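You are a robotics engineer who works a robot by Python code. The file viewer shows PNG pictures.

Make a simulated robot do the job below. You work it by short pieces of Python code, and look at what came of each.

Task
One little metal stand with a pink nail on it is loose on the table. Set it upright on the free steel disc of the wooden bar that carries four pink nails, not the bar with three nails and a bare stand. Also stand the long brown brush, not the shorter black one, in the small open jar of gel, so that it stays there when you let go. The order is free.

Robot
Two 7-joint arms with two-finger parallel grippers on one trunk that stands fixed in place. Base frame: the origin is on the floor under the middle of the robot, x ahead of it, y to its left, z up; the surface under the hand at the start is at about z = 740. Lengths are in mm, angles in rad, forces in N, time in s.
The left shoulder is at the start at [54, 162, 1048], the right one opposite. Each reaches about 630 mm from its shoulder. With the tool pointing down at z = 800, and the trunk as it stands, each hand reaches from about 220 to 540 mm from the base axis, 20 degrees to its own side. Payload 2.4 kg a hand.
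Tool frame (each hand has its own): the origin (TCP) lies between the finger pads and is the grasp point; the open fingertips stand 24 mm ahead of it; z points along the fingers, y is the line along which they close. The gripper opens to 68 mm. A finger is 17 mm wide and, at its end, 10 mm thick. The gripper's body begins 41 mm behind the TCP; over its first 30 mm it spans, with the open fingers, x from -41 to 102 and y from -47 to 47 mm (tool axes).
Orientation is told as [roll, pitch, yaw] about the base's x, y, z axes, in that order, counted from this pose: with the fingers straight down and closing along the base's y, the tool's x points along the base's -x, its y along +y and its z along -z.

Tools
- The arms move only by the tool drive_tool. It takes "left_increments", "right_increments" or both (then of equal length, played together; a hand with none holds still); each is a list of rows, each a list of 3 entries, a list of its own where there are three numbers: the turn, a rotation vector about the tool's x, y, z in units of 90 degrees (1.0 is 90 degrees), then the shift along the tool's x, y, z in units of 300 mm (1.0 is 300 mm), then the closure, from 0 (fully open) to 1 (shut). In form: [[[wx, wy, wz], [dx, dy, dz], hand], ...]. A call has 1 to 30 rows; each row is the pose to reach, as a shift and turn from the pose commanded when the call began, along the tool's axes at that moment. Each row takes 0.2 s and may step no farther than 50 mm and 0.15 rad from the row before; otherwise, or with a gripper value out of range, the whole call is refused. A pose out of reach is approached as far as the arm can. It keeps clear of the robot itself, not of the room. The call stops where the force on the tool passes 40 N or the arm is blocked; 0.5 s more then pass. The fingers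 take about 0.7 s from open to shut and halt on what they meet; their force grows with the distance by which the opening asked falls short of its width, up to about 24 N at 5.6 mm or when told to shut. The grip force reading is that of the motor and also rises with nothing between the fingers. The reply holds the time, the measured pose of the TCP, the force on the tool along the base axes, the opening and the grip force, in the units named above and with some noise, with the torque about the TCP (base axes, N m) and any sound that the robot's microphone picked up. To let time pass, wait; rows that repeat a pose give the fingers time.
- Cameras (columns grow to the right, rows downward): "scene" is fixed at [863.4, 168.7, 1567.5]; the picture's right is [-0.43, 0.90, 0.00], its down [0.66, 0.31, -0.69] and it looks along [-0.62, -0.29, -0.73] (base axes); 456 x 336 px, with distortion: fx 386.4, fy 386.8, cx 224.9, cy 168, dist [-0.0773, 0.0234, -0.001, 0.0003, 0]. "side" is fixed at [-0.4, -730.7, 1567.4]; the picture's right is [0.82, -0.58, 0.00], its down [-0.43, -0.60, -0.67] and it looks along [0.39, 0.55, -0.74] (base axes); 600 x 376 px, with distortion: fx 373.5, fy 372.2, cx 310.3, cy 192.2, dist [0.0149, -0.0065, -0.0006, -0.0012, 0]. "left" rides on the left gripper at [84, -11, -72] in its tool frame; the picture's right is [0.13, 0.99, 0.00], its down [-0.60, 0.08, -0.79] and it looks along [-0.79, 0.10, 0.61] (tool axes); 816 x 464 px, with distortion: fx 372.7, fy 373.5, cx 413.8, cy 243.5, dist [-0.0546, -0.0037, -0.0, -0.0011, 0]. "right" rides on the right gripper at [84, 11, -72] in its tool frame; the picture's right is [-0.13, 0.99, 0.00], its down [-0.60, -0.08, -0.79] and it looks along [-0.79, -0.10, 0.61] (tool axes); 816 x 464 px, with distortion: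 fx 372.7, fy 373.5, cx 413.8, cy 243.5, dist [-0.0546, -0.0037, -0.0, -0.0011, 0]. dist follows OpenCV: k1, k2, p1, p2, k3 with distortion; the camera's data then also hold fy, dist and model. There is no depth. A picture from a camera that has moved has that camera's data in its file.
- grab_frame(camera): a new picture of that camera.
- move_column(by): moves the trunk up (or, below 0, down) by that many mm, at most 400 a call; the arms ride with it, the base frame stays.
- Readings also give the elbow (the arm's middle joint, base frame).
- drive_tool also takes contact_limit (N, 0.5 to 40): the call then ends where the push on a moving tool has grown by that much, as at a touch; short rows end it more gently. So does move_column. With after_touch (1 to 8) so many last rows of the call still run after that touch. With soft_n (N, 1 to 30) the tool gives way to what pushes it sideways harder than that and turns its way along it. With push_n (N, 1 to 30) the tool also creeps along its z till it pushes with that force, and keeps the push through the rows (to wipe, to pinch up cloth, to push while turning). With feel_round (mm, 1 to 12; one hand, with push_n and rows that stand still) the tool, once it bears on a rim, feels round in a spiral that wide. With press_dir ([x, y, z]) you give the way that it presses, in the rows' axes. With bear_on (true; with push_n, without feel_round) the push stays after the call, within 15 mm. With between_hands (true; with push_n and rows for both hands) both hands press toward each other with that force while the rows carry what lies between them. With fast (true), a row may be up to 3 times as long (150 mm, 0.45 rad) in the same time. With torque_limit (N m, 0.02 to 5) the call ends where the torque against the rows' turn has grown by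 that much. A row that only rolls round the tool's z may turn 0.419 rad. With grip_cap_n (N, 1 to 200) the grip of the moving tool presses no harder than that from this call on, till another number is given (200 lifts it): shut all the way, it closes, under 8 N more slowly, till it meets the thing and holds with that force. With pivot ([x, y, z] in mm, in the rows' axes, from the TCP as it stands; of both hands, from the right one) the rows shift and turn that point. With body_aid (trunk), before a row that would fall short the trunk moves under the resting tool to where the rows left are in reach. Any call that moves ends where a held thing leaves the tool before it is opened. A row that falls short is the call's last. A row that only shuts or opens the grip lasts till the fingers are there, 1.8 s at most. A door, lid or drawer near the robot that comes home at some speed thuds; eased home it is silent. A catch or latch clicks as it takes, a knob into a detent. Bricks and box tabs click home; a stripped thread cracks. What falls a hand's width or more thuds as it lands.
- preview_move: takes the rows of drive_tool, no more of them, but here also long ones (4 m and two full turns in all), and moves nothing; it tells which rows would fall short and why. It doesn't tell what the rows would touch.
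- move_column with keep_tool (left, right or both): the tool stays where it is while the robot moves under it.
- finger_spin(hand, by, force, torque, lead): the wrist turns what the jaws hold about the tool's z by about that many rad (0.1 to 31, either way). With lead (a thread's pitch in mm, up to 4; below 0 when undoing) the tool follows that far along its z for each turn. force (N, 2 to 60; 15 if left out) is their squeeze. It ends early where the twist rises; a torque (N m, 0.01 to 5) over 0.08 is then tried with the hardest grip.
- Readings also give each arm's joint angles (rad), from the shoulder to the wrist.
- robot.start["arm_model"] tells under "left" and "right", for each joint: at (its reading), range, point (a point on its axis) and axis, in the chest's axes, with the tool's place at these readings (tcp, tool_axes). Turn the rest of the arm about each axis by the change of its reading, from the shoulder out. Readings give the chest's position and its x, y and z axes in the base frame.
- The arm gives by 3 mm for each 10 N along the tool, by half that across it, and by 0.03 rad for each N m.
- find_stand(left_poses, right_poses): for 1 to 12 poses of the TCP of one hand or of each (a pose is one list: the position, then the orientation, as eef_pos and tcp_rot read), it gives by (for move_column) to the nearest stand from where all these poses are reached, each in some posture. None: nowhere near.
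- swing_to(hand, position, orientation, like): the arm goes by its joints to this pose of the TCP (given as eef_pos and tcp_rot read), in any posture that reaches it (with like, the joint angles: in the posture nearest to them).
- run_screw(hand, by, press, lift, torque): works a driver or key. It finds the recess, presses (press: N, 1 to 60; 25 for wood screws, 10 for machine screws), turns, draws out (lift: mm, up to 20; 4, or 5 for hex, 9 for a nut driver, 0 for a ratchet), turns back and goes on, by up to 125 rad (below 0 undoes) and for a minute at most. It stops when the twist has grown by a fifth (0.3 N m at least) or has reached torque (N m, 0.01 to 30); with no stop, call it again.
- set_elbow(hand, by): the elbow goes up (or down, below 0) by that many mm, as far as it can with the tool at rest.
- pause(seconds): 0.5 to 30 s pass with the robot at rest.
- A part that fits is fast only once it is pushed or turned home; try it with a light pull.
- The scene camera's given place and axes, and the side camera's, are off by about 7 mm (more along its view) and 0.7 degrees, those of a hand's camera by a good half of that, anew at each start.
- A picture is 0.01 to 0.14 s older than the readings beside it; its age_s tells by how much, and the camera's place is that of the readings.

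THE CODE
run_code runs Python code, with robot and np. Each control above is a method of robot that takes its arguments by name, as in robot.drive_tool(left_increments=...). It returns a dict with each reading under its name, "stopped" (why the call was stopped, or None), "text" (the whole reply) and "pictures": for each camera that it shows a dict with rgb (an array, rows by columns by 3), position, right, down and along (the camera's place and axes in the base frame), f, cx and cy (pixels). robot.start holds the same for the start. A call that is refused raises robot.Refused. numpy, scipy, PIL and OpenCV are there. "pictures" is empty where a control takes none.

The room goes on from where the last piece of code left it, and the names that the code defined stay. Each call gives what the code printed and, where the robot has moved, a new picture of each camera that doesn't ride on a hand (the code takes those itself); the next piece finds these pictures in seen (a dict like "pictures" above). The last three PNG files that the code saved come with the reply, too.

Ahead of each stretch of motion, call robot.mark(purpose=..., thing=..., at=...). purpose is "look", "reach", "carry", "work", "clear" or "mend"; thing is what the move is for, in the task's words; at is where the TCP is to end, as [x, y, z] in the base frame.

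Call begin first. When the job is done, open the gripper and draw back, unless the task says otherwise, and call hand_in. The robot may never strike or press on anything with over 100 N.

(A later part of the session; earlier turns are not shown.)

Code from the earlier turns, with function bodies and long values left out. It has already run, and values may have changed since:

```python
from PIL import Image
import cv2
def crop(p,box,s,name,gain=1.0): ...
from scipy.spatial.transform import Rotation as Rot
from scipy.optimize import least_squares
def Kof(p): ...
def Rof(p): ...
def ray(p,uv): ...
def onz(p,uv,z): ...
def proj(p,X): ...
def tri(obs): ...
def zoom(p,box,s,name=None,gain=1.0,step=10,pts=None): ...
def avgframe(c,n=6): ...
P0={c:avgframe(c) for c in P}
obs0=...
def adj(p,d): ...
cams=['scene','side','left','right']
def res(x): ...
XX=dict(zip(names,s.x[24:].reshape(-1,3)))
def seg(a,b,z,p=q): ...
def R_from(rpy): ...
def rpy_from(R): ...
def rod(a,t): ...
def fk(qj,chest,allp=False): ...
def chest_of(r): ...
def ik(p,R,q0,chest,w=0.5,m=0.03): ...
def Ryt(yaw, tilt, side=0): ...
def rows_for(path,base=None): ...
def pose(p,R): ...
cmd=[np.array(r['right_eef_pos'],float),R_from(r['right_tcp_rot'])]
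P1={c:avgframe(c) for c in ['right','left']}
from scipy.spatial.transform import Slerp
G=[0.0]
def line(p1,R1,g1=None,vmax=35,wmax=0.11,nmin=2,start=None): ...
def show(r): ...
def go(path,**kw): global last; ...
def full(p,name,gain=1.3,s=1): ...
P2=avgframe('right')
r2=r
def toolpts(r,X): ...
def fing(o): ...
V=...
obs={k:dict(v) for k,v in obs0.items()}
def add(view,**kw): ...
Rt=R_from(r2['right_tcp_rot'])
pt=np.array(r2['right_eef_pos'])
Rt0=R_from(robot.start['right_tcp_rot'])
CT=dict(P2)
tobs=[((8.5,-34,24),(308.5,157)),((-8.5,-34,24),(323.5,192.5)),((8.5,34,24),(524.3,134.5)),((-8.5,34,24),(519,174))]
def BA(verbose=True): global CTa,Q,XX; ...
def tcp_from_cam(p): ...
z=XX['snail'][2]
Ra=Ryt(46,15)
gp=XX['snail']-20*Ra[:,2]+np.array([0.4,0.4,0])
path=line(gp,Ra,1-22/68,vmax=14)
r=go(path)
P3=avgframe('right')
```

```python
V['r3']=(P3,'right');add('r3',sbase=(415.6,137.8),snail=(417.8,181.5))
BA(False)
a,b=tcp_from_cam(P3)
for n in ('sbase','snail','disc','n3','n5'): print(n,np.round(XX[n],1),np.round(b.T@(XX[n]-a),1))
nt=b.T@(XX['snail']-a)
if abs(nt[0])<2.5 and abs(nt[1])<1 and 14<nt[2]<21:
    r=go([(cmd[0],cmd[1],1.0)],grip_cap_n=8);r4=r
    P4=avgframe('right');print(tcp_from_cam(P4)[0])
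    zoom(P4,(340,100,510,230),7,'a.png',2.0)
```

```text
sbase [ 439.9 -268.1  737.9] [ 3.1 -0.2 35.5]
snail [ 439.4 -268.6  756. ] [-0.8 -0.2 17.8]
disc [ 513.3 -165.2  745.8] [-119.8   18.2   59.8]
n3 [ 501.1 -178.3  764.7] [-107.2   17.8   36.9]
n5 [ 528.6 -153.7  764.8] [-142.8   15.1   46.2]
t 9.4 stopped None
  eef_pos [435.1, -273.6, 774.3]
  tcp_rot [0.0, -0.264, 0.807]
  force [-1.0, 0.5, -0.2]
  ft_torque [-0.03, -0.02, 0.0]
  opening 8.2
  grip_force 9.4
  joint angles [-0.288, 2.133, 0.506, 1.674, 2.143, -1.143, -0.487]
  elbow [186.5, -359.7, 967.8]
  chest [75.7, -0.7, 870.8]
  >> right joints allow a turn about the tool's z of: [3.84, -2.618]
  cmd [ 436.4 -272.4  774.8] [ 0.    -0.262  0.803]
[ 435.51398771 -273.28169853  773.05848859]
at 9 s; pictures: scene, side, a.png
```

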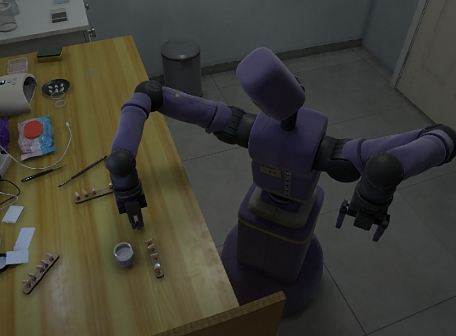

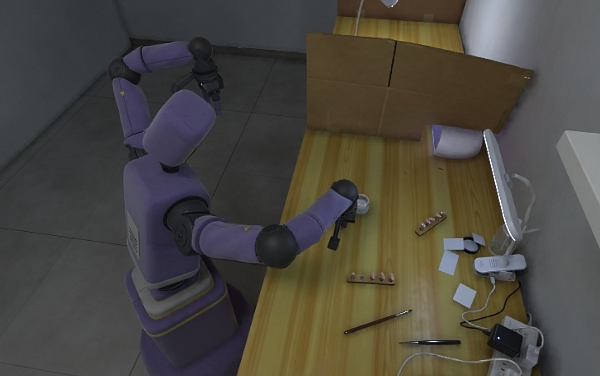

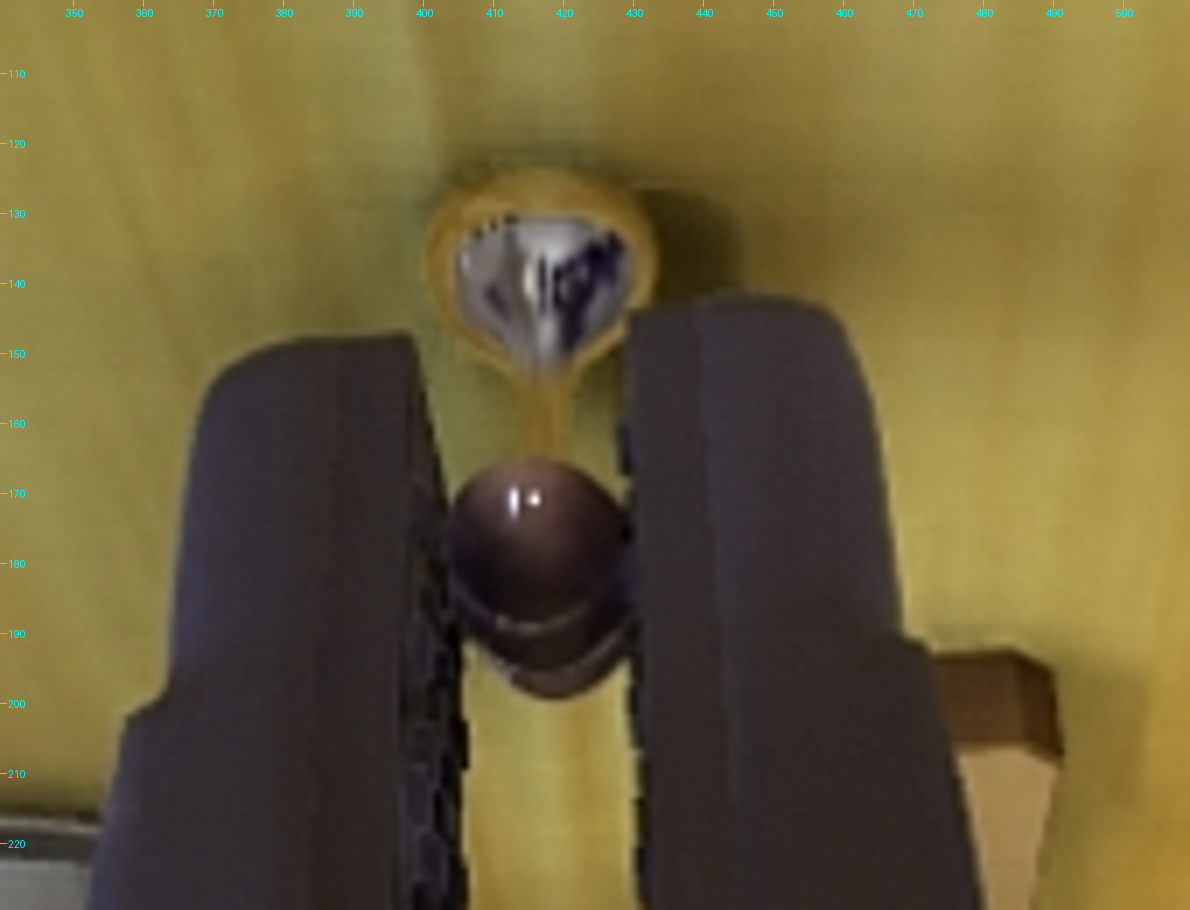

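```python
from scipy.interpolate import PchipInterpolator
def curve(way,Rs,gs,vmax=30,wmax=0.11,nmin=3):
    W=np.array([cmd[0]]+[np.array(w,float) for w in way]);RR=Rot.from_matrix(np.array([cmd[1]]+list(Rs)));gg=[G[0]]+list(gs)
    d=[max(np.linalg.norm(W[i+1]-W[i])/vmax,(RR[i].inv()*RR[i+1]).magnitude()/wmax,0.3) for i in range(len(W)-1)]
    u=np.r_[0,np.cumsum(d)];n=max(nmin,int(np.ceil(u[-1]*1.2)));u/=u[-1]
    f=PchipInterpolator(u,W);sl=Slerp(u,RR);out=[]
    for i in range(1,n+1):
        t=i/n;s=min(1,0.6*t+0.4*(3*t*t-2*t**3))
        out.append((f(s),sl(s).as_matrix(),float(np.interp(s,u,gg))))
    return out
off=cmd[0]-XX['sbase']   # commanded TCP relative to the stand's foot
Rb=Ryt(45,15)
off=Rot.from_euler('z',-1,degrees=True).apply(off)
place=np.r_[XX['disc'][:2],XX['sbase'][2]+8.3]+off
hov=place+[0,0,30]
c0=cmd[0].copy()
path=curve([c0+[3,4,28],c0+[20,28,50],hov+[-12,-14,14],hov],[Ra,Ra,Rb,Rb],[1,1,1,1],vmax=20)
print(len(path),robot.preview_move(right_increments=rows_for(path))['text'],place)
robot.mark(purpose='carry',thing='metal stand with a pink nail, to the free steel disc of the bar with four nails',at=[float(v) for v in place])
r=go(path);r5=r
P5=avgframe('right');print(tcp_from_cam(P5)[0])
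Dm=None
def camfix(p):
    a,b=tcp_from_cam(p);q=dict(p);q['position']=a+b@CTa['position'];q['right'],q['down'],q['along']=(b@Rof(CTa)).T;return q
full(P5,'c.png',1.3,1)
zoom(P5,(340,0,510,210),5,'a.png',1.8,pts=proj(camfix(P5),[XX[n] for n in('disc','n2','n3','n5','b2','b3','b5')]))
```

```text
10 every row is in reach [ 509.72363916 -169.47623794  783.10736905]
t 11.9 stopped None
  eef_pos [508.9, -167.8, 811.9]
  tcp_rot [0.0, -0.264, 0.789]
  force [0.1, -0.5, -0.5]
  ft_torque [0.03, -0.03, 0.04]
  opening 8.1
  grip_force 9.2
  joint angles [-0.688, 2.494, 1.031, 1.295, 2.122, -1.299, -0.283]
  elbow [268.1, -289.0, 968.3]
  chest [76.7, 0.2, 870.9]
  >> right joints allow a turn about the tool's z of: [3.316, -2.793]
  cmd [ 509.7 -169.5  813.1] [-0.    -0.262  0.785]
[ 508.17582247 -169.03645491  811.06533447]
at 12 s; pictures: scene, side, c.png, a.png
```

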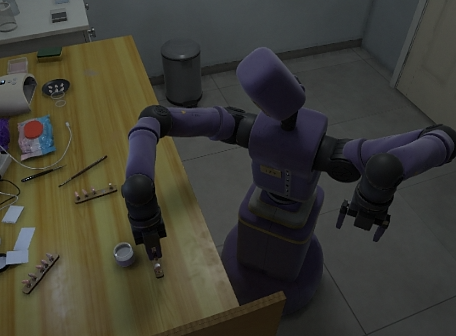

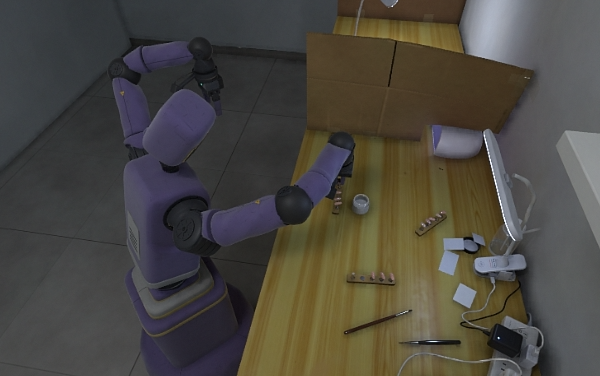

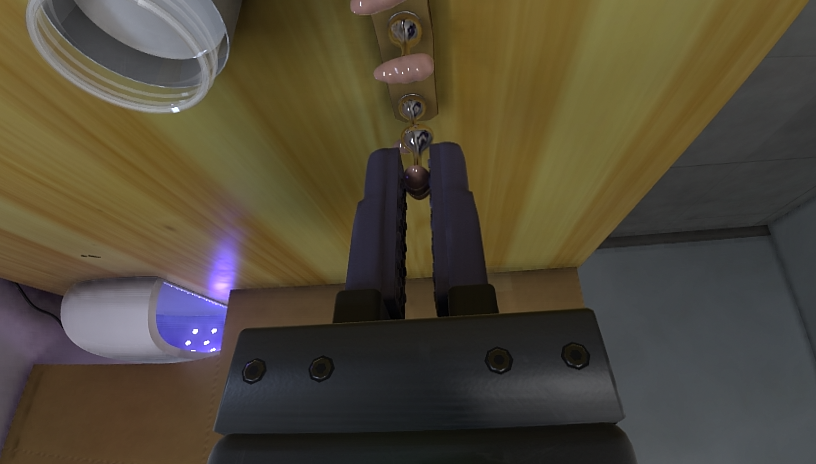

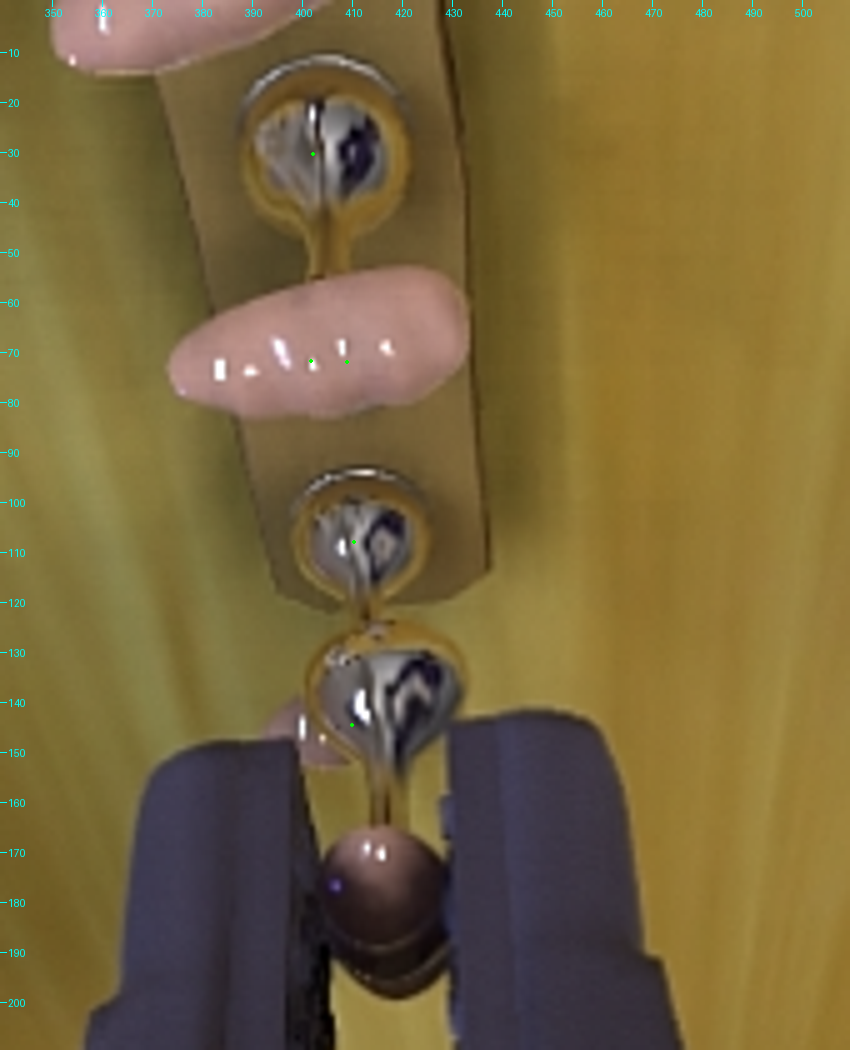

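```python
V['r5']=(P5,'right');add('r5',b3=(404,30.8),b5=(411.7,107.8),n3=(403.5,68.5))
BA(False)
a3,b3_=tcp_from_cam(P3);a,b=tcp_from_cam(P5)
for n in ('sbase','snail','disc','b3','b5','n3','n5'): print(n,np.round(XX[n],1))
# foot in the camera frame (same depth as before the grip)
dep=np.linalg.norm(XX['sbase']-Q['r3']['position'])
o,d=ray(Q['r5'],(416.4,137.6));foot=o+d*dep
print('foot',foot,'disc-foot',XX['disc']-foot,'mid-foot',(XX['b3']+XX['b5'])/2-foot)
zz=XX['sbase'][2]+8
print(seg((387.5,29),(421.3,29),zz,Q['r5']),seg((398,107),(425.3,107),zz,Q['r5']),seg((398.8,137.8),(432.3,137.8),zz-8,Q['r3']))
```

```text
sbase [ 439.8 -267.9  737.7]
snail [ 439.3 -268.5  755.8]
disc [ 513.  -165.   745.6]
b3 [ 500.4 -177.5  746.3]
b5 [ 527.2 -153.3  746.8]
n3 [ 500.5 -178.3  764.3]
n5 [ 528.3 -153.6  764.5]
foot [ 512.70192564 -164.05665706  776.45081514] disc-foot [  0.30901185  -0.90906416 -30.82738992] mid-foot [  1.09165101  -1.30202825 -29.88274958]
(array([ 503.5, -182. ,  745.7]), array([ 496.8, -172.9,  745.7]), np.float64(11.3), np.float64(126.6)) (array([ 531.1, -157.5,  745.7]), array([ 524.4, -148.1,  745.7]), np.float64(11.5), np.float64(125.9)) (array([ 443.4, -272.4,  737.7]), array([ 436.5, -263.2,  737.7]), np.float64(11.5), np.float64(126.6))
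at 12 s; pictures: none, as the robot has not moved
```

```python
place=cmd[0]+[0.5,-1.0,-30.8]
path=line(place+[0,0,7],Rb,1,vmax=8)
r=go(path);r6=r
P6=avgframe('right');print(tcp_from_cam(P6)[0])
zoom(P6,(350,50,490,210),6,'a.png',1.8,pts=proj(camfix(P6),[XX[n] for n in('disc','n2','n3','n5','b2','b3','b5')]))
```

```text
t 12.9 stopped None
  eef_pos [509.8, -169.1, 789.7]
  tcp_rot [0.0, -0.262, 0.789]
  force [0.1, -0.8, -0.8]
  ft_torque [0.03, 0.02, -0.01]
  opening 8.1
  grip_force 9.5
  joint angles [-0.726, 2.475, 1.011, 1.335, 2.098, -1.232, -0.274]
  elbow [270.5, -292.2, 957.7]
  chest [76.8, 0.2, 870.8]
  >> right joints allow a turn about the tool's z of: [3.316, -2.793]
  cmd [ 510.2 -170.5  789.3] [-0.    -0.262  0.785]
[ 510.26826349 -170.90411802  787.332724  ]
at 13 s; pictures: scene, side, a.png
```

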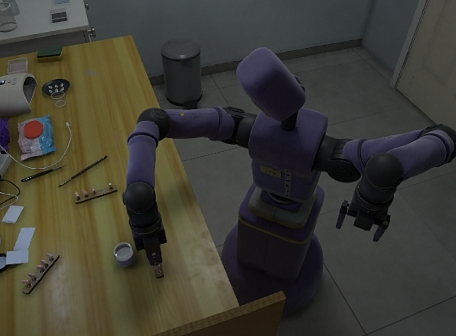

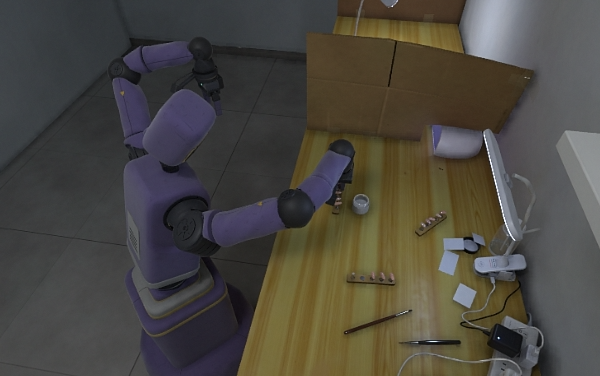

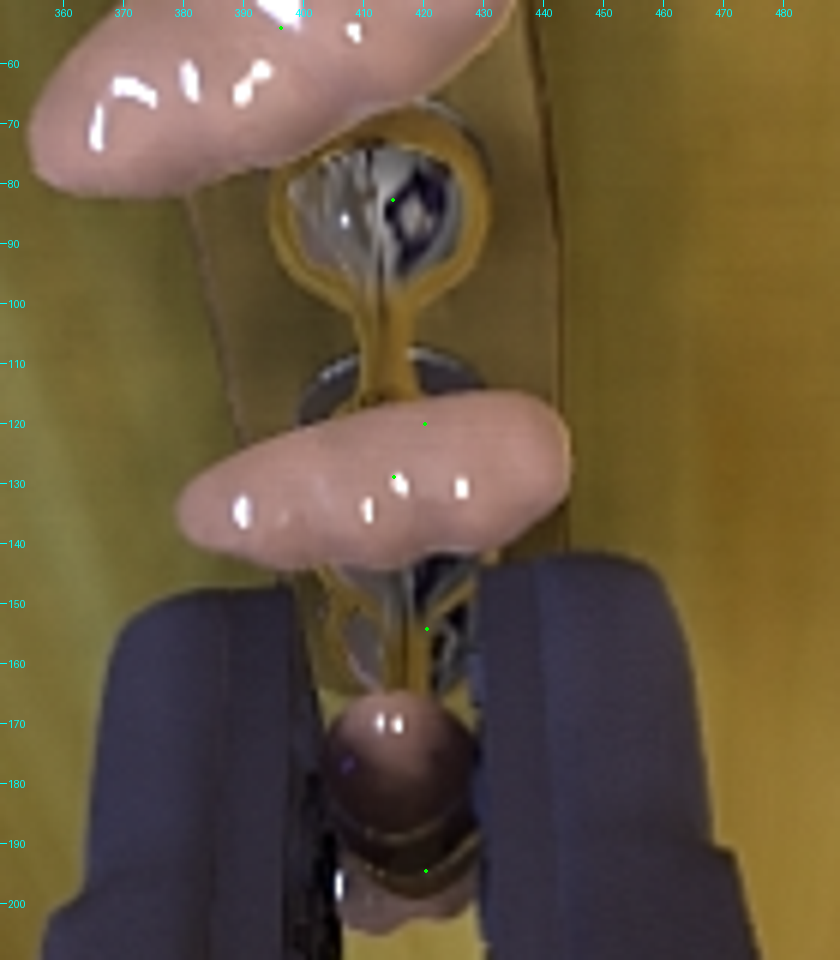

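```python
c0=cmd[0].copy()
path=[(c0-[0,0,dz],Rb,1) for dz in (2,3.8,5.2,6.2,7,7.5)]
r=go(path,contact_limit=2.0);r7=r
P7=avgframe('right');print(tcp_from_cam(P7)[0])
zoom(P7,(350,50,490,210),6,'a.png',1.8)
```

```text
t 14.3 stopped None
  eef_pos [508.3, -169.8, 783.0]
  tcp_rot [0.0, -0.264, 0.789]
  force [0.0, 0.3, 0.2]
  ft_torque [-0.01, -0.03, -0.01]
  opening 8.1
  grip_force 9.7
  joint angles [-0.737, 2.471, 1.004, 1.351, 2.087, -1.211, -0.267]
  elbow [271.6, -292.9, 955.6]
  chest [76.6, 0.2, 870.8]
  >> right joints allow a turn about the tool's z of: [3.316, -2.793]
  cmd [ 510.2 -170.5  781.8] [-0.    -0.262  0.785]
[ 509.18209717 -170.55549425  780.98252422]
at 14 s; pictures: scene, side, a.png
```

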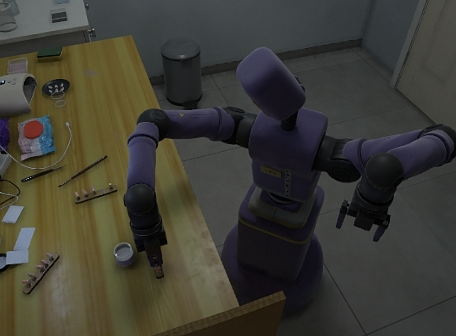

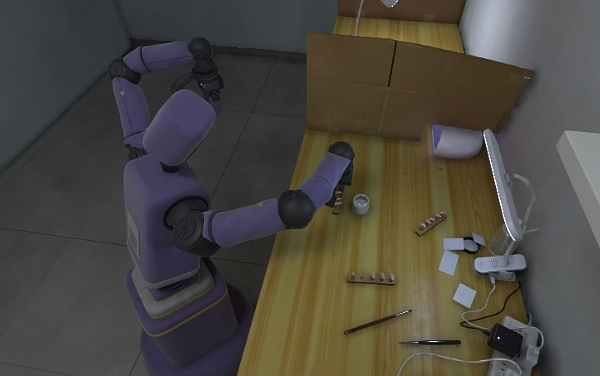

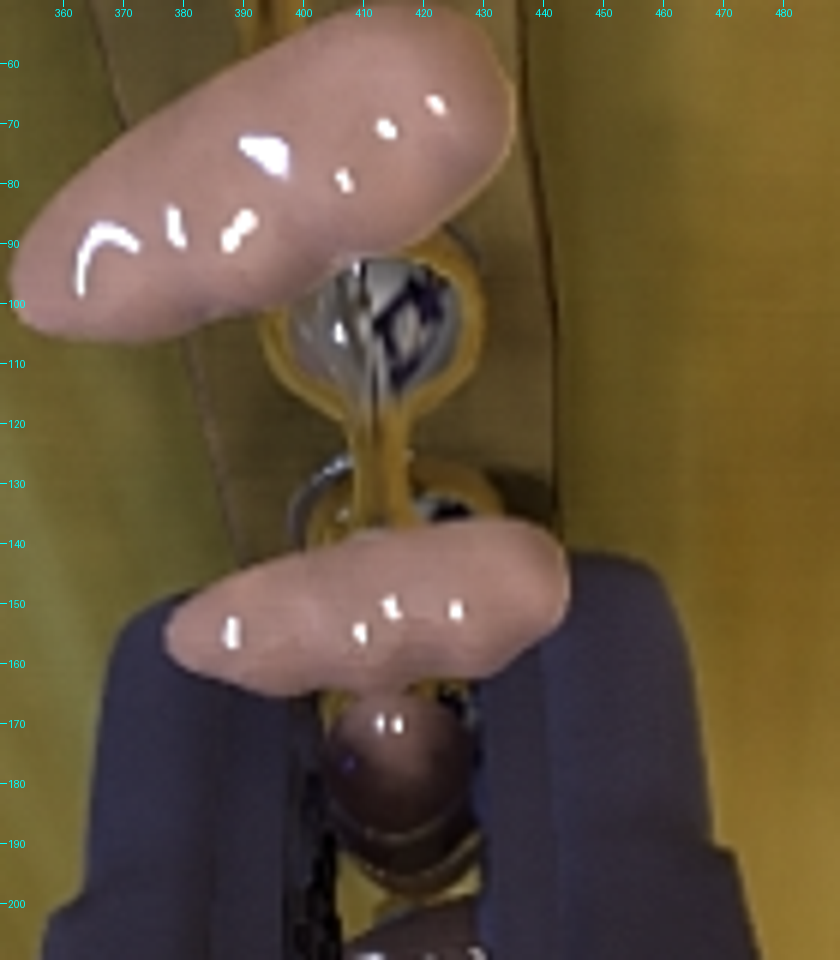

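```python
robot.mark(purpose='clear',thing='metal stand with a pink nail',at=[float(v) for v in cmd[0]+[0,0,60]])
r=go([(cmd[0],Rb,1-14/68),(cmd[0],Rb,1-22/68)]);r8=r
P8=avgframe('right');print(tcp_from_cam(P8)[0])
zoom(P8,(350,50,490,230),5,'a.png',1.8)
zoom(P5,(10,0,260,130),5,'b.png',1.5)
print({n:np.round(XX[n],1) for n in('bend','bfer','btip','rim')})
```

```text
t 15.6 stopped None
  eef_pos [508.3, -169.8, 782.8]
  tcp_rot [0.002, -0.262, 0.789]
  force [0.4, 0.0, 0.1]
  ft_torque [0.01, -0.04, 0.01]
  opening 22.4
  grip_force 0.1
  joint angles [-0.738, 2.473, 1.004, 1.347, 2.091, -1.213, -0.271]
  elbow [270.2, -292.9, 956.5]
  chest [76.7, 0.2, 870.8]
  >> right joints allow a turn about the tool's z of: [3.316, -2.793]
  cmd [ 510.2 -170.5  781.8] [-0.    -0.262  0.785]
[ 509.23211701 -170.62890081  780.74241908]
{'bend': array([ 261.4, -504.2,  737.9]), 'bfer': array([ 384.8, -540.6,  740.1]), 'btip': array([ 424. , -554.1,  737.9]), 'rim': array([ 528.2, -247.7,  777.2])}
at 16 s; pictures: scene, side, a.png, b.png
```

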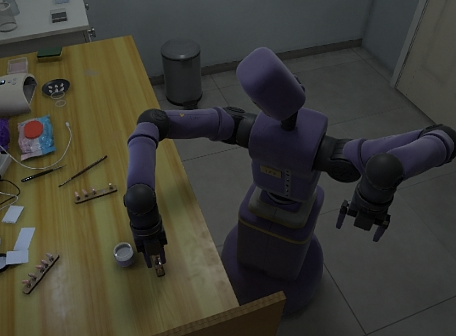

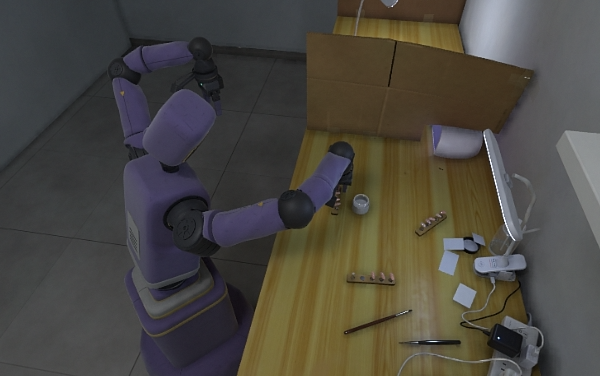

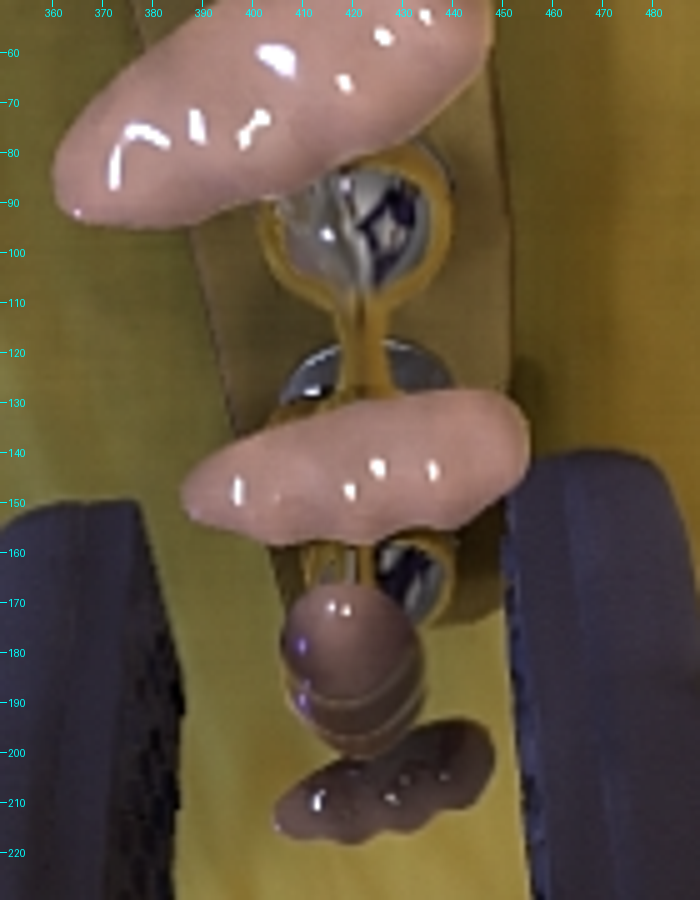

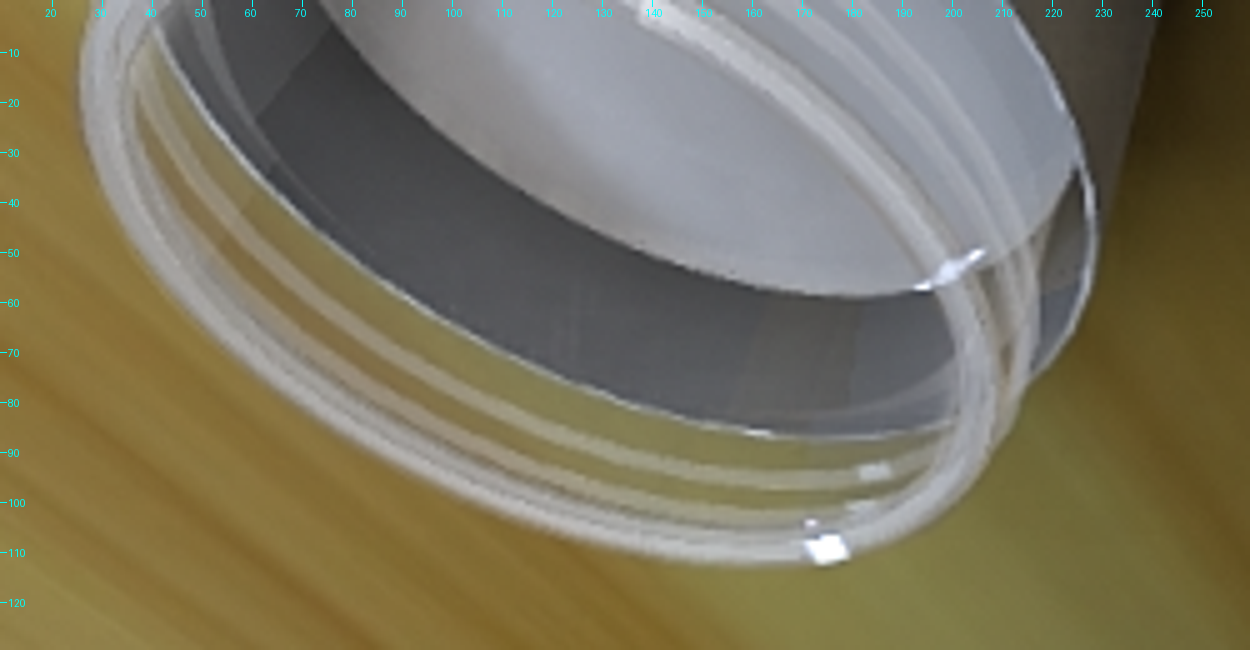

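```python
im=Image.new('RGB',(1632,928))
full(P7,'t1.png');full(P8,'t2.png');full(P6,'t0.png')
im.paste(Image.open('t1.png'),(0,0));im.paste(Image.open('t2.png'),(816,0));im.paste(Image.open('t0.png'),(0,464))
df=np.clip(128+3*(P8['rgb']-P7['rgb']),0,255).astype(np.uint8);im.paste(Image.fromarray(df),(816,464));im.save('a.png')
S8={c:avgframe(c) for c in ('scene','side','left')}
i1=zoom(P1['left'],(0,170,60,230),10,None,1.6);i2=zoom(S8['left'],(0,170,60,230),10,None,1.6)
i3=zoom(P0['scene'],(130,230,190,290),10,None,1.8);i4=zoom(S8['scene'],(130,230,190,290),10,None,1.8)
im=Image.new('RGB',(1200,1200));im.paste(i1,(0,0));im.paste(i2,(600,0));im.paste(i3,(0,600));im.paste(i4,(600,600));im.save('b.png')
i1=zoom(P7,(385,105,455,205),10,None,2.2);i2=zoom(P8,(385,105,455,205),10,None,2.2)
im=Image.new('RGB',(1400,1000));im.paste(i1,(0,0));im.paste(i2,(700,0));im.save('c.png')
```

```text
at 16 s; pictures: a.png, b.png, c.png
```

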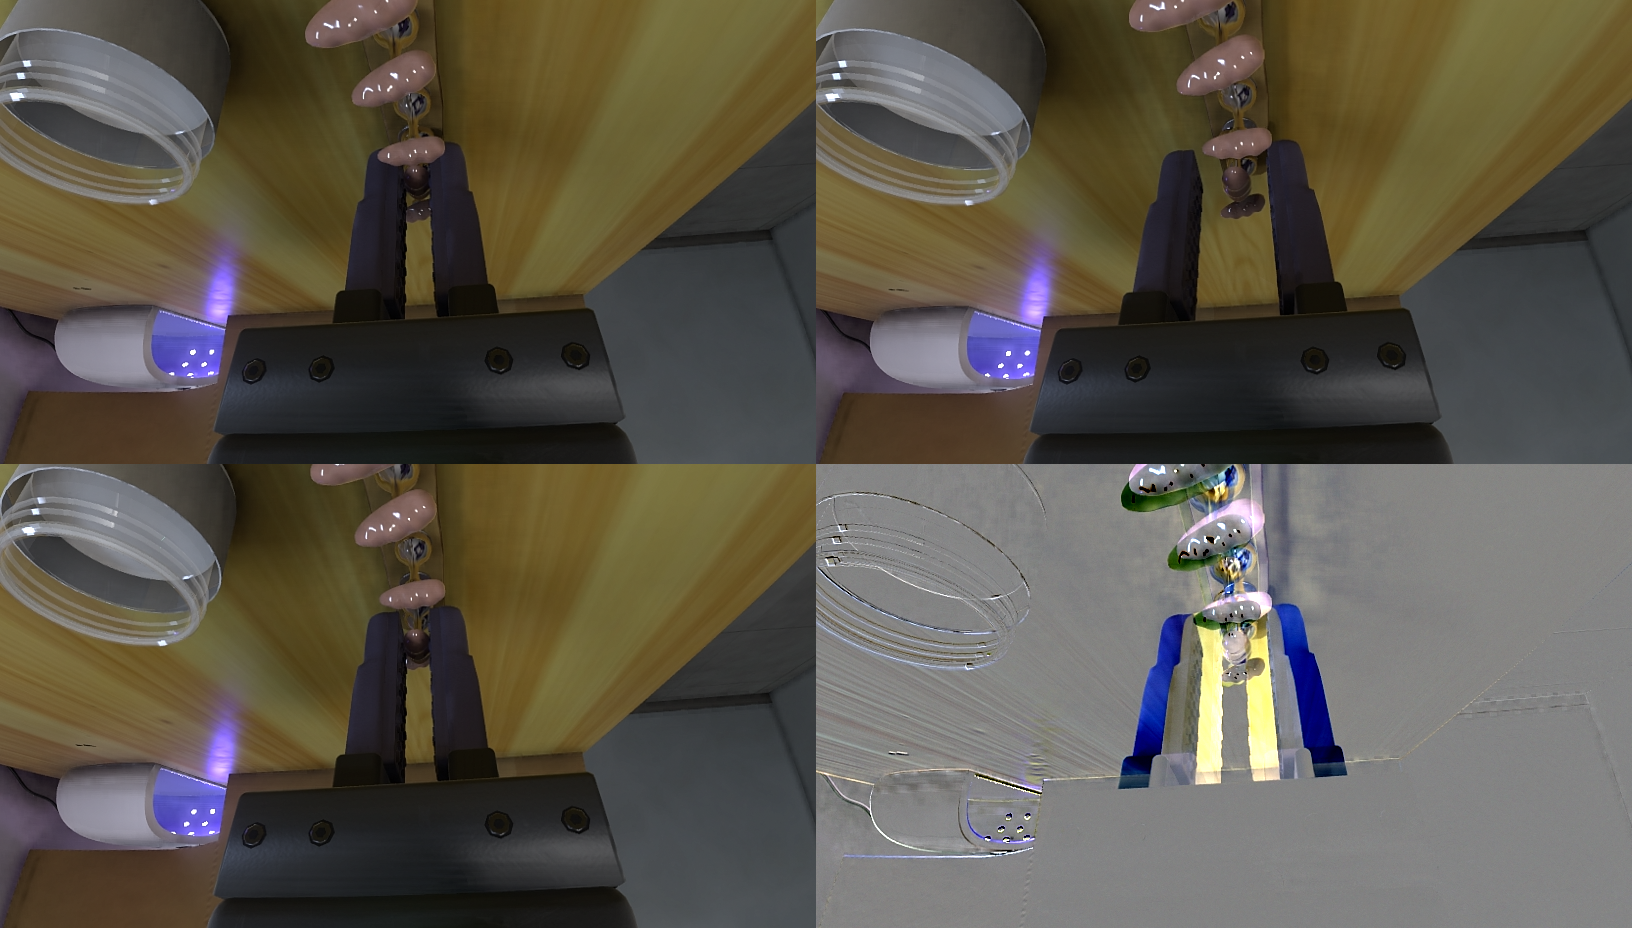

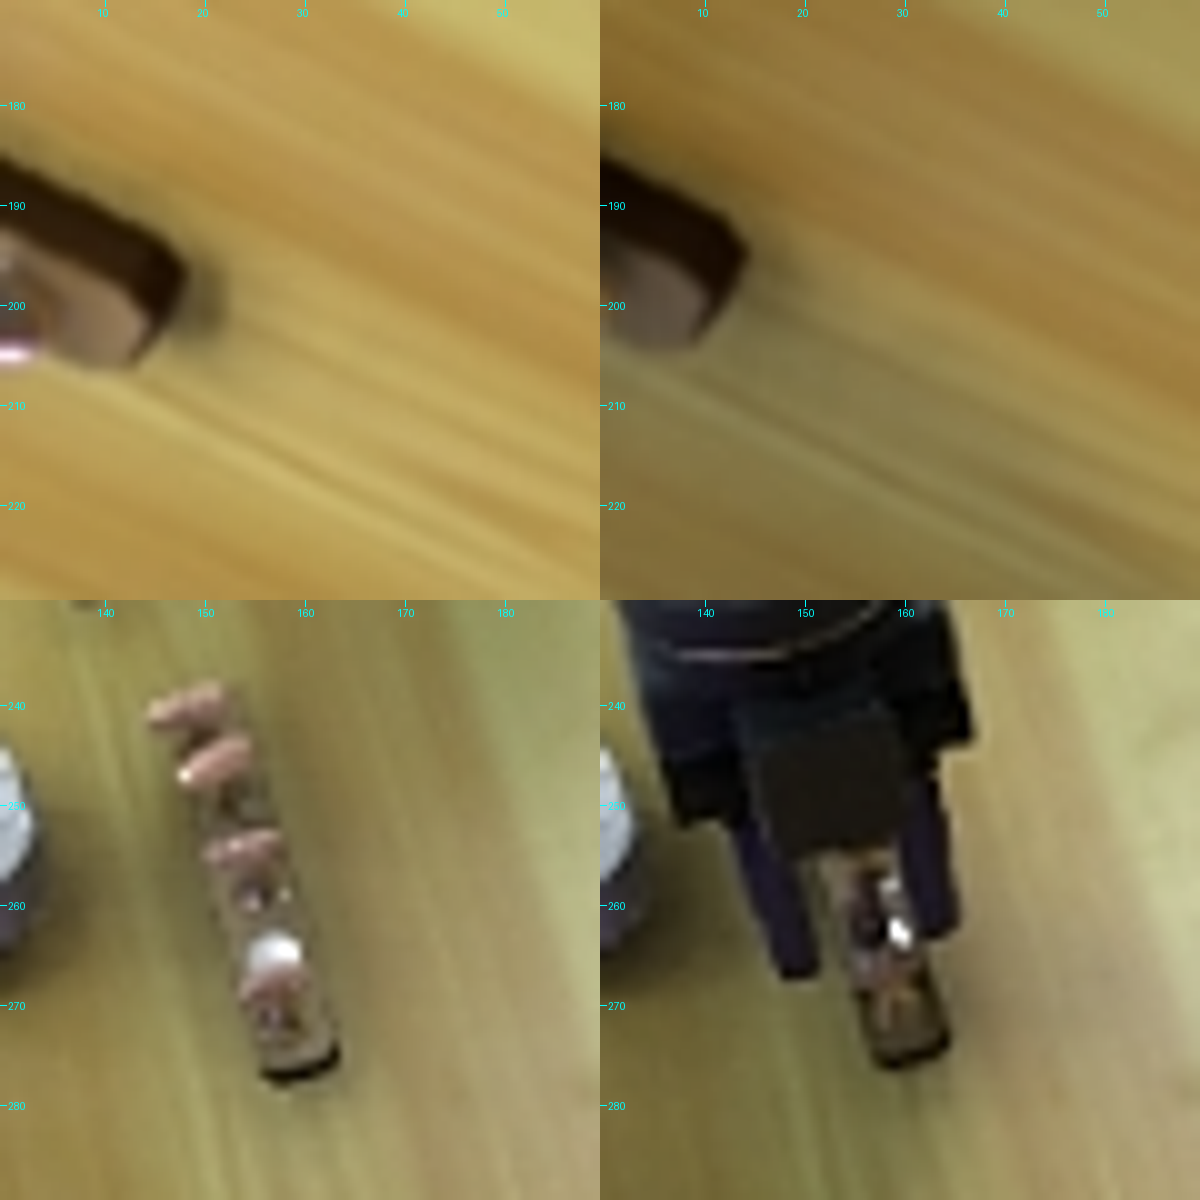

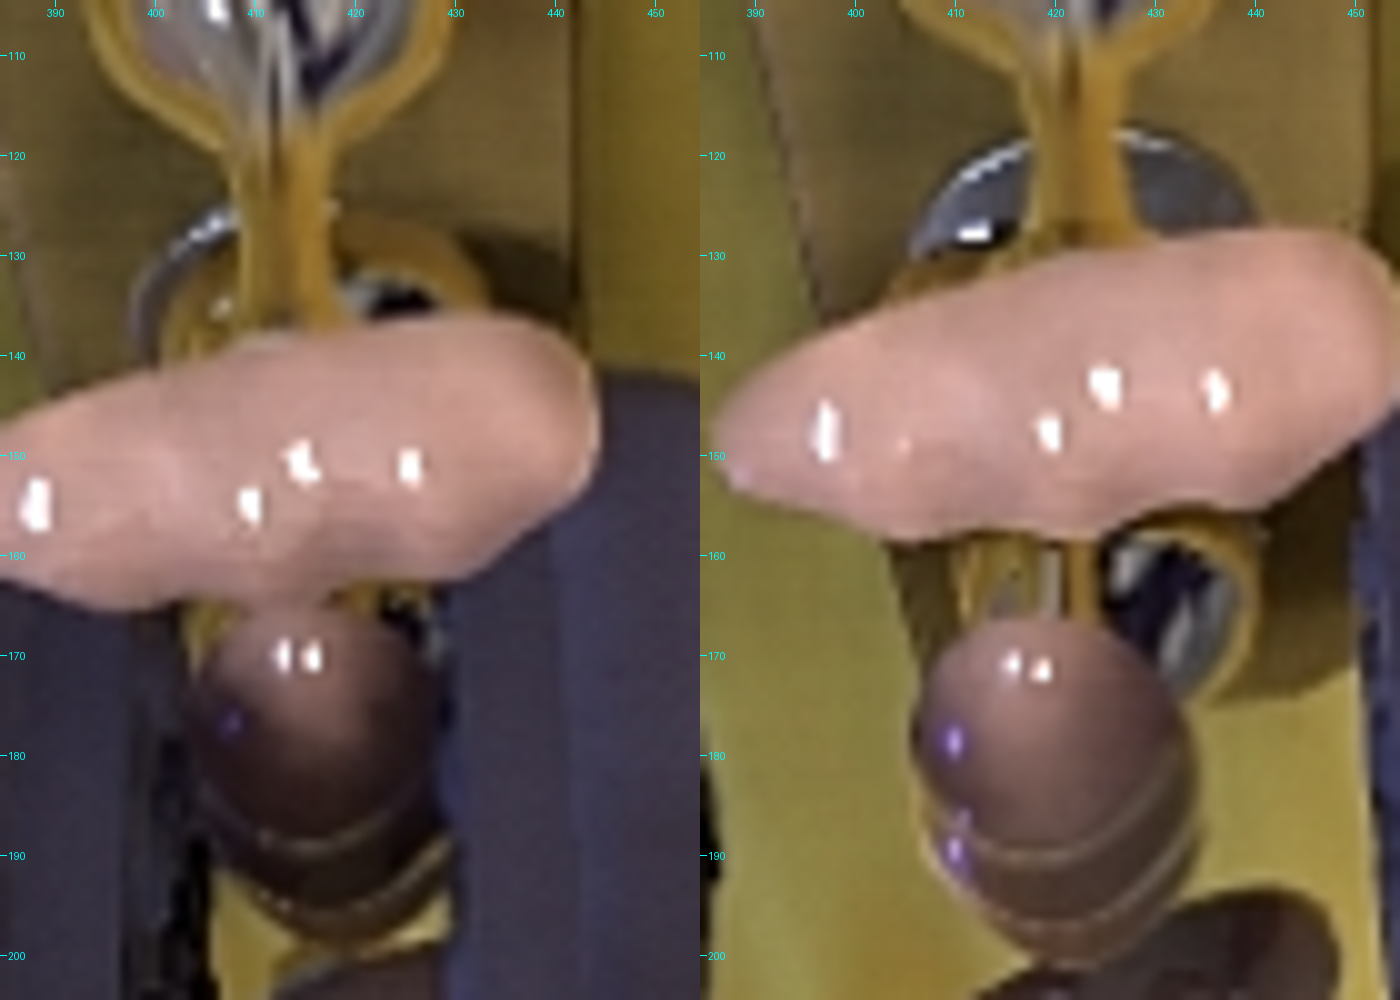

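```python
def gray(p): return cv2.cvtColor(np.clip(p['rgb'],0,255).astype(np.float32),cv2.COLOR_RGB2GRAY)
def track(pa,pb,c,h,guess=(0,0),s=14):
    A=gray(pa);B=gray(pb);x,y=c;hx,hy=h
    T=cv2.getRectSubPix(A,(2*hx+1,2*hy+1),(float(x),float(y)));W=cv2.getRectSubPix(B,(2*(hx+s)+1,2*(hy+s)+1),(float(x+guess[0]),float(y+guess[1])))
    M=cv2.matchTemplate(W,T,cv2.TM_CCOEFF_NORMED);M2=cv2.resize(M,None,fx=10,fy=10,interpolation=cv2.INTER_CUBIC)
    j,i=np.unravel_index(M2.argmax(),M2.shape);return np.round([(i+.5)/10-.5-s+guess[0],(j+.5)/10-.5-s+guess[1]],1),round(float(M.max()),2)
c6=camfix(P6)
feat={'jar rim':((165,172),(30,14),777),'jar side':((228,70),(14,30),750),'jar shoulder':((205,135),(20,16),764),'mark':((85,281),(16,8),737),'uv':((205,355),(20,20),770),'b3':((413,88),(20,12),746),'n3':((412,130),(34,13),764),'n2':((395,55),(42,26),764),'nail':((416,182),(12,16),0)}
for n,(c,h,z) in feat.items():
    if z:
        X=onz(c6,c,z);c7=dict(c6);c7['position']=c6['position']-[0,0,7.5];pr=proj(c7,X)[0]-c
    else: pr=np.zeros(2)
    d,m=track(P6,P7,c,h,np.round(pr));d2,m2=track(P7,P8,np.array(c)+d,h)
    print(n,'pred',np.round(pr,1),'6->7',d,m,'7->8',d2,m2)
c8=camfix(P8)
for n,uv,z in (('disc',(422.7,131.5),745),('foot',(418.5,139.7),746),('b3',(420.8,93),746),('b5',(425,165),746),('n3',(420.5,143.3),764.3),('n5',(426.5,205.5),764.3),('nail',(420.2,183),764.1)):
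    X=onz(c8,uv,z);print(n,np.round(X,1),np.round(Rb.T@(X-tcp_from_cam(P8)[0]),1))
print(r7['text']);print(r8['text'])
```

```text
jar rim pred [-6.3 24.5] 6->7 [-8.8 22.4] 0.87 7->8 [-0.3  0.8] 0.98
jar side pred [-4.7 20.4] 6->7 [-7.4 21.6] 0.93 7->8 [-0.2  0.6] 0.99
jar shoulder pred [-5.  21.9] 6->7 [-7.6 25. ] 0.86 7->8 [-0.2  0.7] 0.99
mark pred [-2.3  8.4] 6->7 [-2.6  7.2] 0.84 7->8 [-0.6  1.2] 0.93
uv pred [-0.8  5.3] 6->7 [-0.9  4.6] 0.93 7->8 [-0.4  1.3] 0.96
b3 pred [ 1.  18.6] 6->7 [-1.1 18.6] 0.81 7->8 [ 9.4 -8.6] 0.83
n3 pred [ 1.1 21.6] 6->7 [-1.2 20.6] 0.9 7->8 [ 9.8 -7.6] 0.88
n2 pred [ 0.7 24.8] 6->7 [-2.6 24.4] 0.85 7->8 [ 10.6 -13. ] 0.86
nail pred [0. 0.] 6->7 [ 0.1 -0.1] 0.87 7->8 [2.9 1.2] 0.68
disc [ 510.7 -165.1  745. ] [ 4.5  2.9 35.8]
foot [ 513.9 -164.3  746. ] [ 1.5  1.1 35.6]
b3 [ 496.8 -177.4  746. ] [22.2  4.  30. ]
b5 [ 524.3 -152.6  746. ] [-13.6   2.1  39.6]
n3 [ 497.1 -178.5  764.3] [17.9  3.  12.2]
n5 [ 523.5 -153.9  764.3] [-16.9   1.8  21.5]
nail [ 513.2 -165.3  764.1] [-2.   1.  17.8]
time: 14.3
left_eef_pos: [329.0, 232.6, 917.5]
left_tcp_rot: [0.002, 0.002, 0.002]
left_force: [-0.1, 0.0, 0.4]
left_ft_torque: [0.01, 0.02, 0.01]
left_opening: 68.0
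left_grip_force: 0.2
left_joint angles: [0.173, 2.283, 0.609, 1.803, 2.367, -1.74, 0.578]
left_elbow: [133.2, 330.9, 1028.0]
right_eef_pos: [508.3, -169.8, 783.0]
right_tcp_rot: [0.0, -0.264, 0.789]
right_force: [0.0, 0.3, 0.2]
right_ft_torque: [-0.01, -0.03, -0.01]
right_opening: 8.1
right_grip_force: 9.7
right_joint angles: [-0.737, 2.471, 1.004, 1.351, 2.087, -1.211, -0.267]
right_elbow: [271.6, -292.9, 955.6]
right joints allow a turn about the tool's z of: [3.316, -2.793]
trunk travel left (down, up): [-83.0, 767.0]
chest position: [76.6, 0.2, 870.8]
chest axes: [[0.9547, -0.0001, -0.2975], [0.0, 1.0, -0.0002], [0.2975, 0.0002, 0.9547]]
time: 15.6
left_eef_pos: [329.1, 232.6, 917.5]
left_tcp_rot: [0.002, 0.002, 0.002]
left_force: [-0.4, -0.1, -0.5]
left_mean force: [-0.04, 0.12, -0.18]
left_ft_torque: [0.05, -0.01, 0.01]
left_opening: 68.0
left_grip_force: 0.0
left_joint angles: [0.173, 2.283, 0.609, 1.803, 2.367, -1.74, 0.578]
left_elbow: [133.2, 330.9, 1028.0]
right_eef_pos: [508.3, -169.8, 782.8]
right_tcp_rot: [0.002, -0.262, 0.789]
right_force: [0.4, 0.0, 0.1]
right_mean force: [0.16, 0.02, 0.17]
right_ft_torque: [0.01, -0.04, 0.01]
right_opening: 22.4
right_grip_force: 0.1
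right_joint angles: [-0.738, 2.473, 1.004, 1.347, 2.091, -1.213, -0.271]
right_elbow: [270.2, -292.9, 956.5]
right joints allow a turn about the tool's z of: [3.316, -2.793]
trunk travel left (down, up): [-83.0, 767.0]
chest position: [76.7, 0.2, 870.8]
chest axes: [[0.9547, -0.0001, -0.2975], [0.0, 1.0, -0.0002], [0.2975, 0.0002, 0.9547]]
at 16 s; pictures: none, as the robot has not moved
```

```python
fw=np.array([1,1,0])/2**.5;lf=np.array([-1,1,0])/2**.5;up=np.array([0,0,1.])
c0=cmd[0].copy();g=c0+1.6*fw+1.0*lf+0.5*up
robot.mark(purpose='mend',thing='metal stand with a pink nail, off the middle of the steel disc',at=[float(v) for v in g-3.3*fw+1.7*lf])
r=go([(g,Rb,1-18/68),(g,Rb,1.0)],grip_cap_n=8)
P9=avgframe('right');print(tcp_from_cam(P9)[0])
feat={'jar side':((221,92),(14,30)),'mark':((82,289),(16,8)),'b3':((421,98),(20,12)),'n3':((420,140),(30,11)),'n2':((403,66),(42,26)),'nail':((419,183),(11,16))}
def cmp(pa,pb,s=14):
    for n,(c,h) in feat.items():
        d,m=track(pa,pb,c,h,s=s);print(n,d,m);feat[n]=(tuple(np.array(c)+d),h)
    i1=zoom(pa,(370,75,465,225),7,None,2.0);i2=zoom(pb,(370,75,465,225),7,None,2.0)
    im=Image.new('RGB',(1330,1050));im.paste(i1,(0,0));im.paste(i2,(665,0));im.save('c.png')
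cmp(P8,P9)
```

```text
t 16.9 stopped None
  eef_pos [508.8, -168.5, 784.3]
  tcp_rot [0.0, -0.263, 0.785]
  force [-0.2, 0.3, -0.6]
  ft_torque [0.01, -0.01, 0.0]
  opening 8.1
  grip_force 9.9
  joint angles [-0.737, 2.475, 1.004, 1.351, 2.091, -1.21, -0.26]
  elbow [272.1, -294.9, 957.1]
  chest [76.7, 0.2, 870.8]
  >> right joints allow a turn about the tool's z of: [3.316, -2.793]
  cmd [ 510.6 -168.6  782.3] [-0.    -0.262  0.785]
[ 509.68775728 -169.09638879  782.06974306]
jar side [-6.2 -1.6] 0.97
mark [ 0.2 -0.9] 0.98
b3 [-4.6 -6.2] 0.85
n3 [-4.9 -5.2] 0.94
n2 [-7.4 -7.6] 0.9
nail [-3.8 -3.4] 0.75
at 17 s; pictures: scene, side, c.png
```

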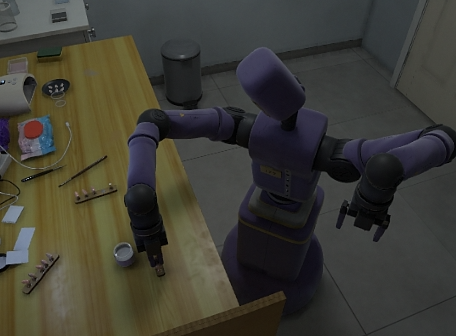

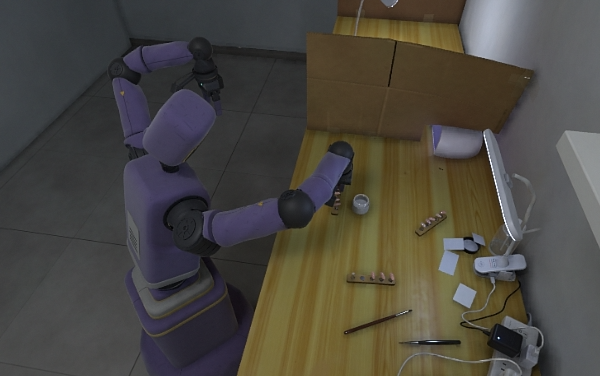

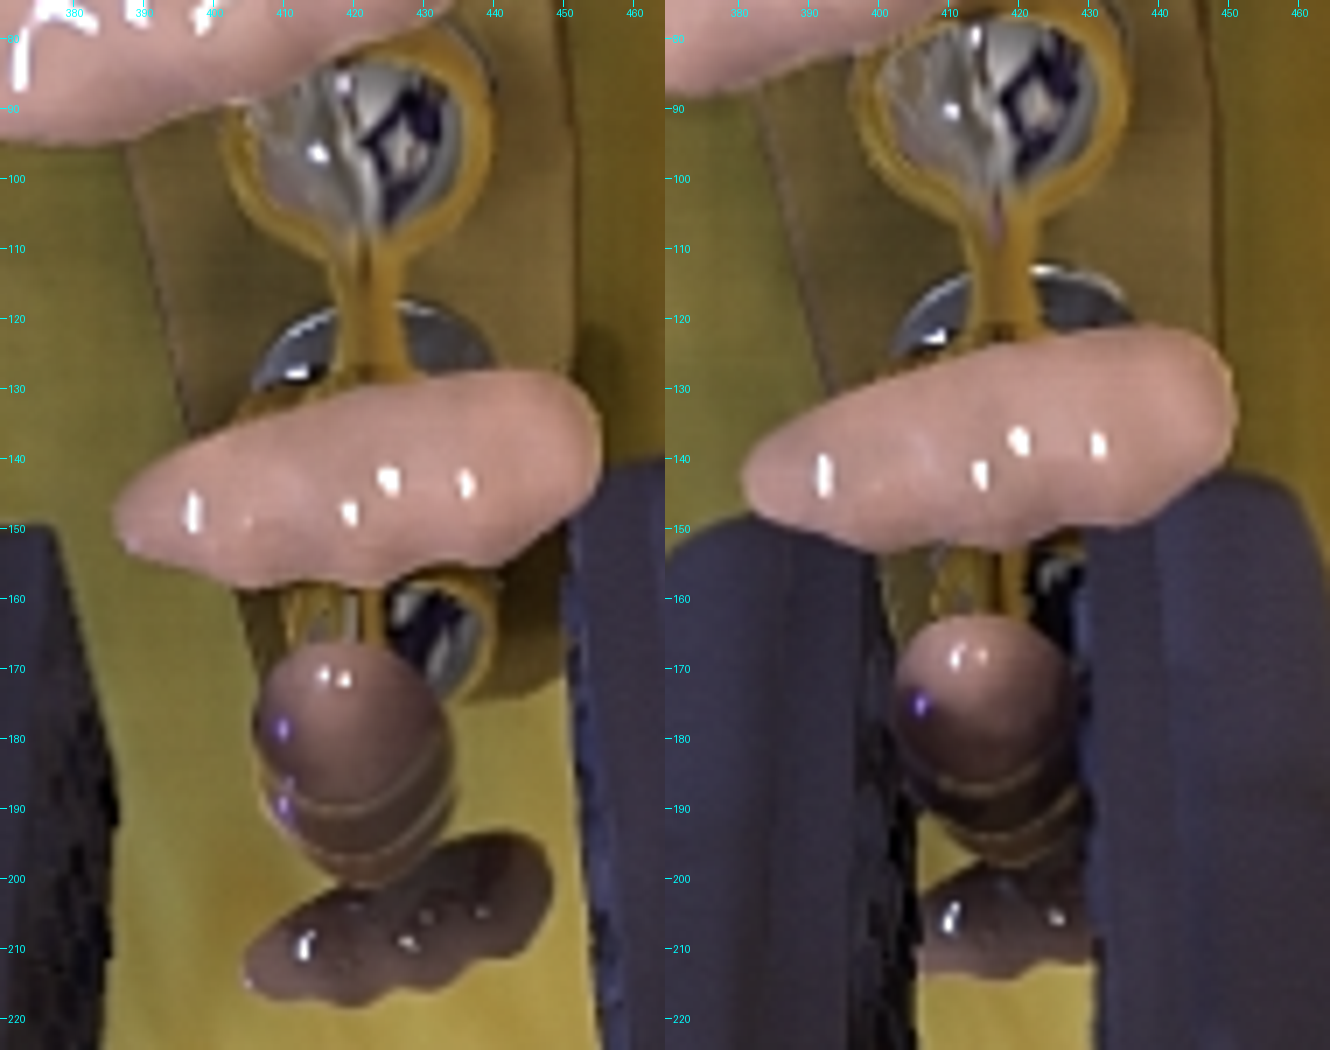

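```python
c0=cmd[0].copy();tg=c0-3.7*fw+1.5*lf
r=go([(c0+1.5*up,Rb,1),(c0+2.2*up+0.4*(tg-c0),Rb,1),(tg+2.0*up,Rb,1)],contact_limit=3)
P10=avgframe('right');print(tcp_from_cam(P10)[0])
cmp(P9,P10)
```

```text
t 17.8 stopped None
  eef_pos [505.9, -169.2, 784.0]
  tcp_rot [0.0, -0.263, 0.784]
  force [1.0, 0.6, 0.0]
  ft_torque [0.03, -0.02, -0.01]
  opening 8.3
  grip_force 9.5
  joint angles [-0.724, 2.463, 1.002, 1.374, 2.087, -1.211, -0.251]
  elbow [269.0, -296.3, 955.3]
  chest [76.6, 0.1, 870.8]
  >> right joints allow a turn about the tool's z of: [3.316, -2.793]
  cmd [ 507.  -170.2  784.3] [-0.    -0.262  0.785]
[ 505.55919062 -169.40256253  782.17834572]
jar side [2.9 2.6] 0.97
mark [ 2.6 -1.1] 0.94
b3 [-4.2  3.8] 0.92
n3 [-3.9  2.6] 0.87
n2 [-4.4  6.6] 0.89
nail [-0.1  0.1] 0.98
at 18 s; pictures: scene, side, c.png
```

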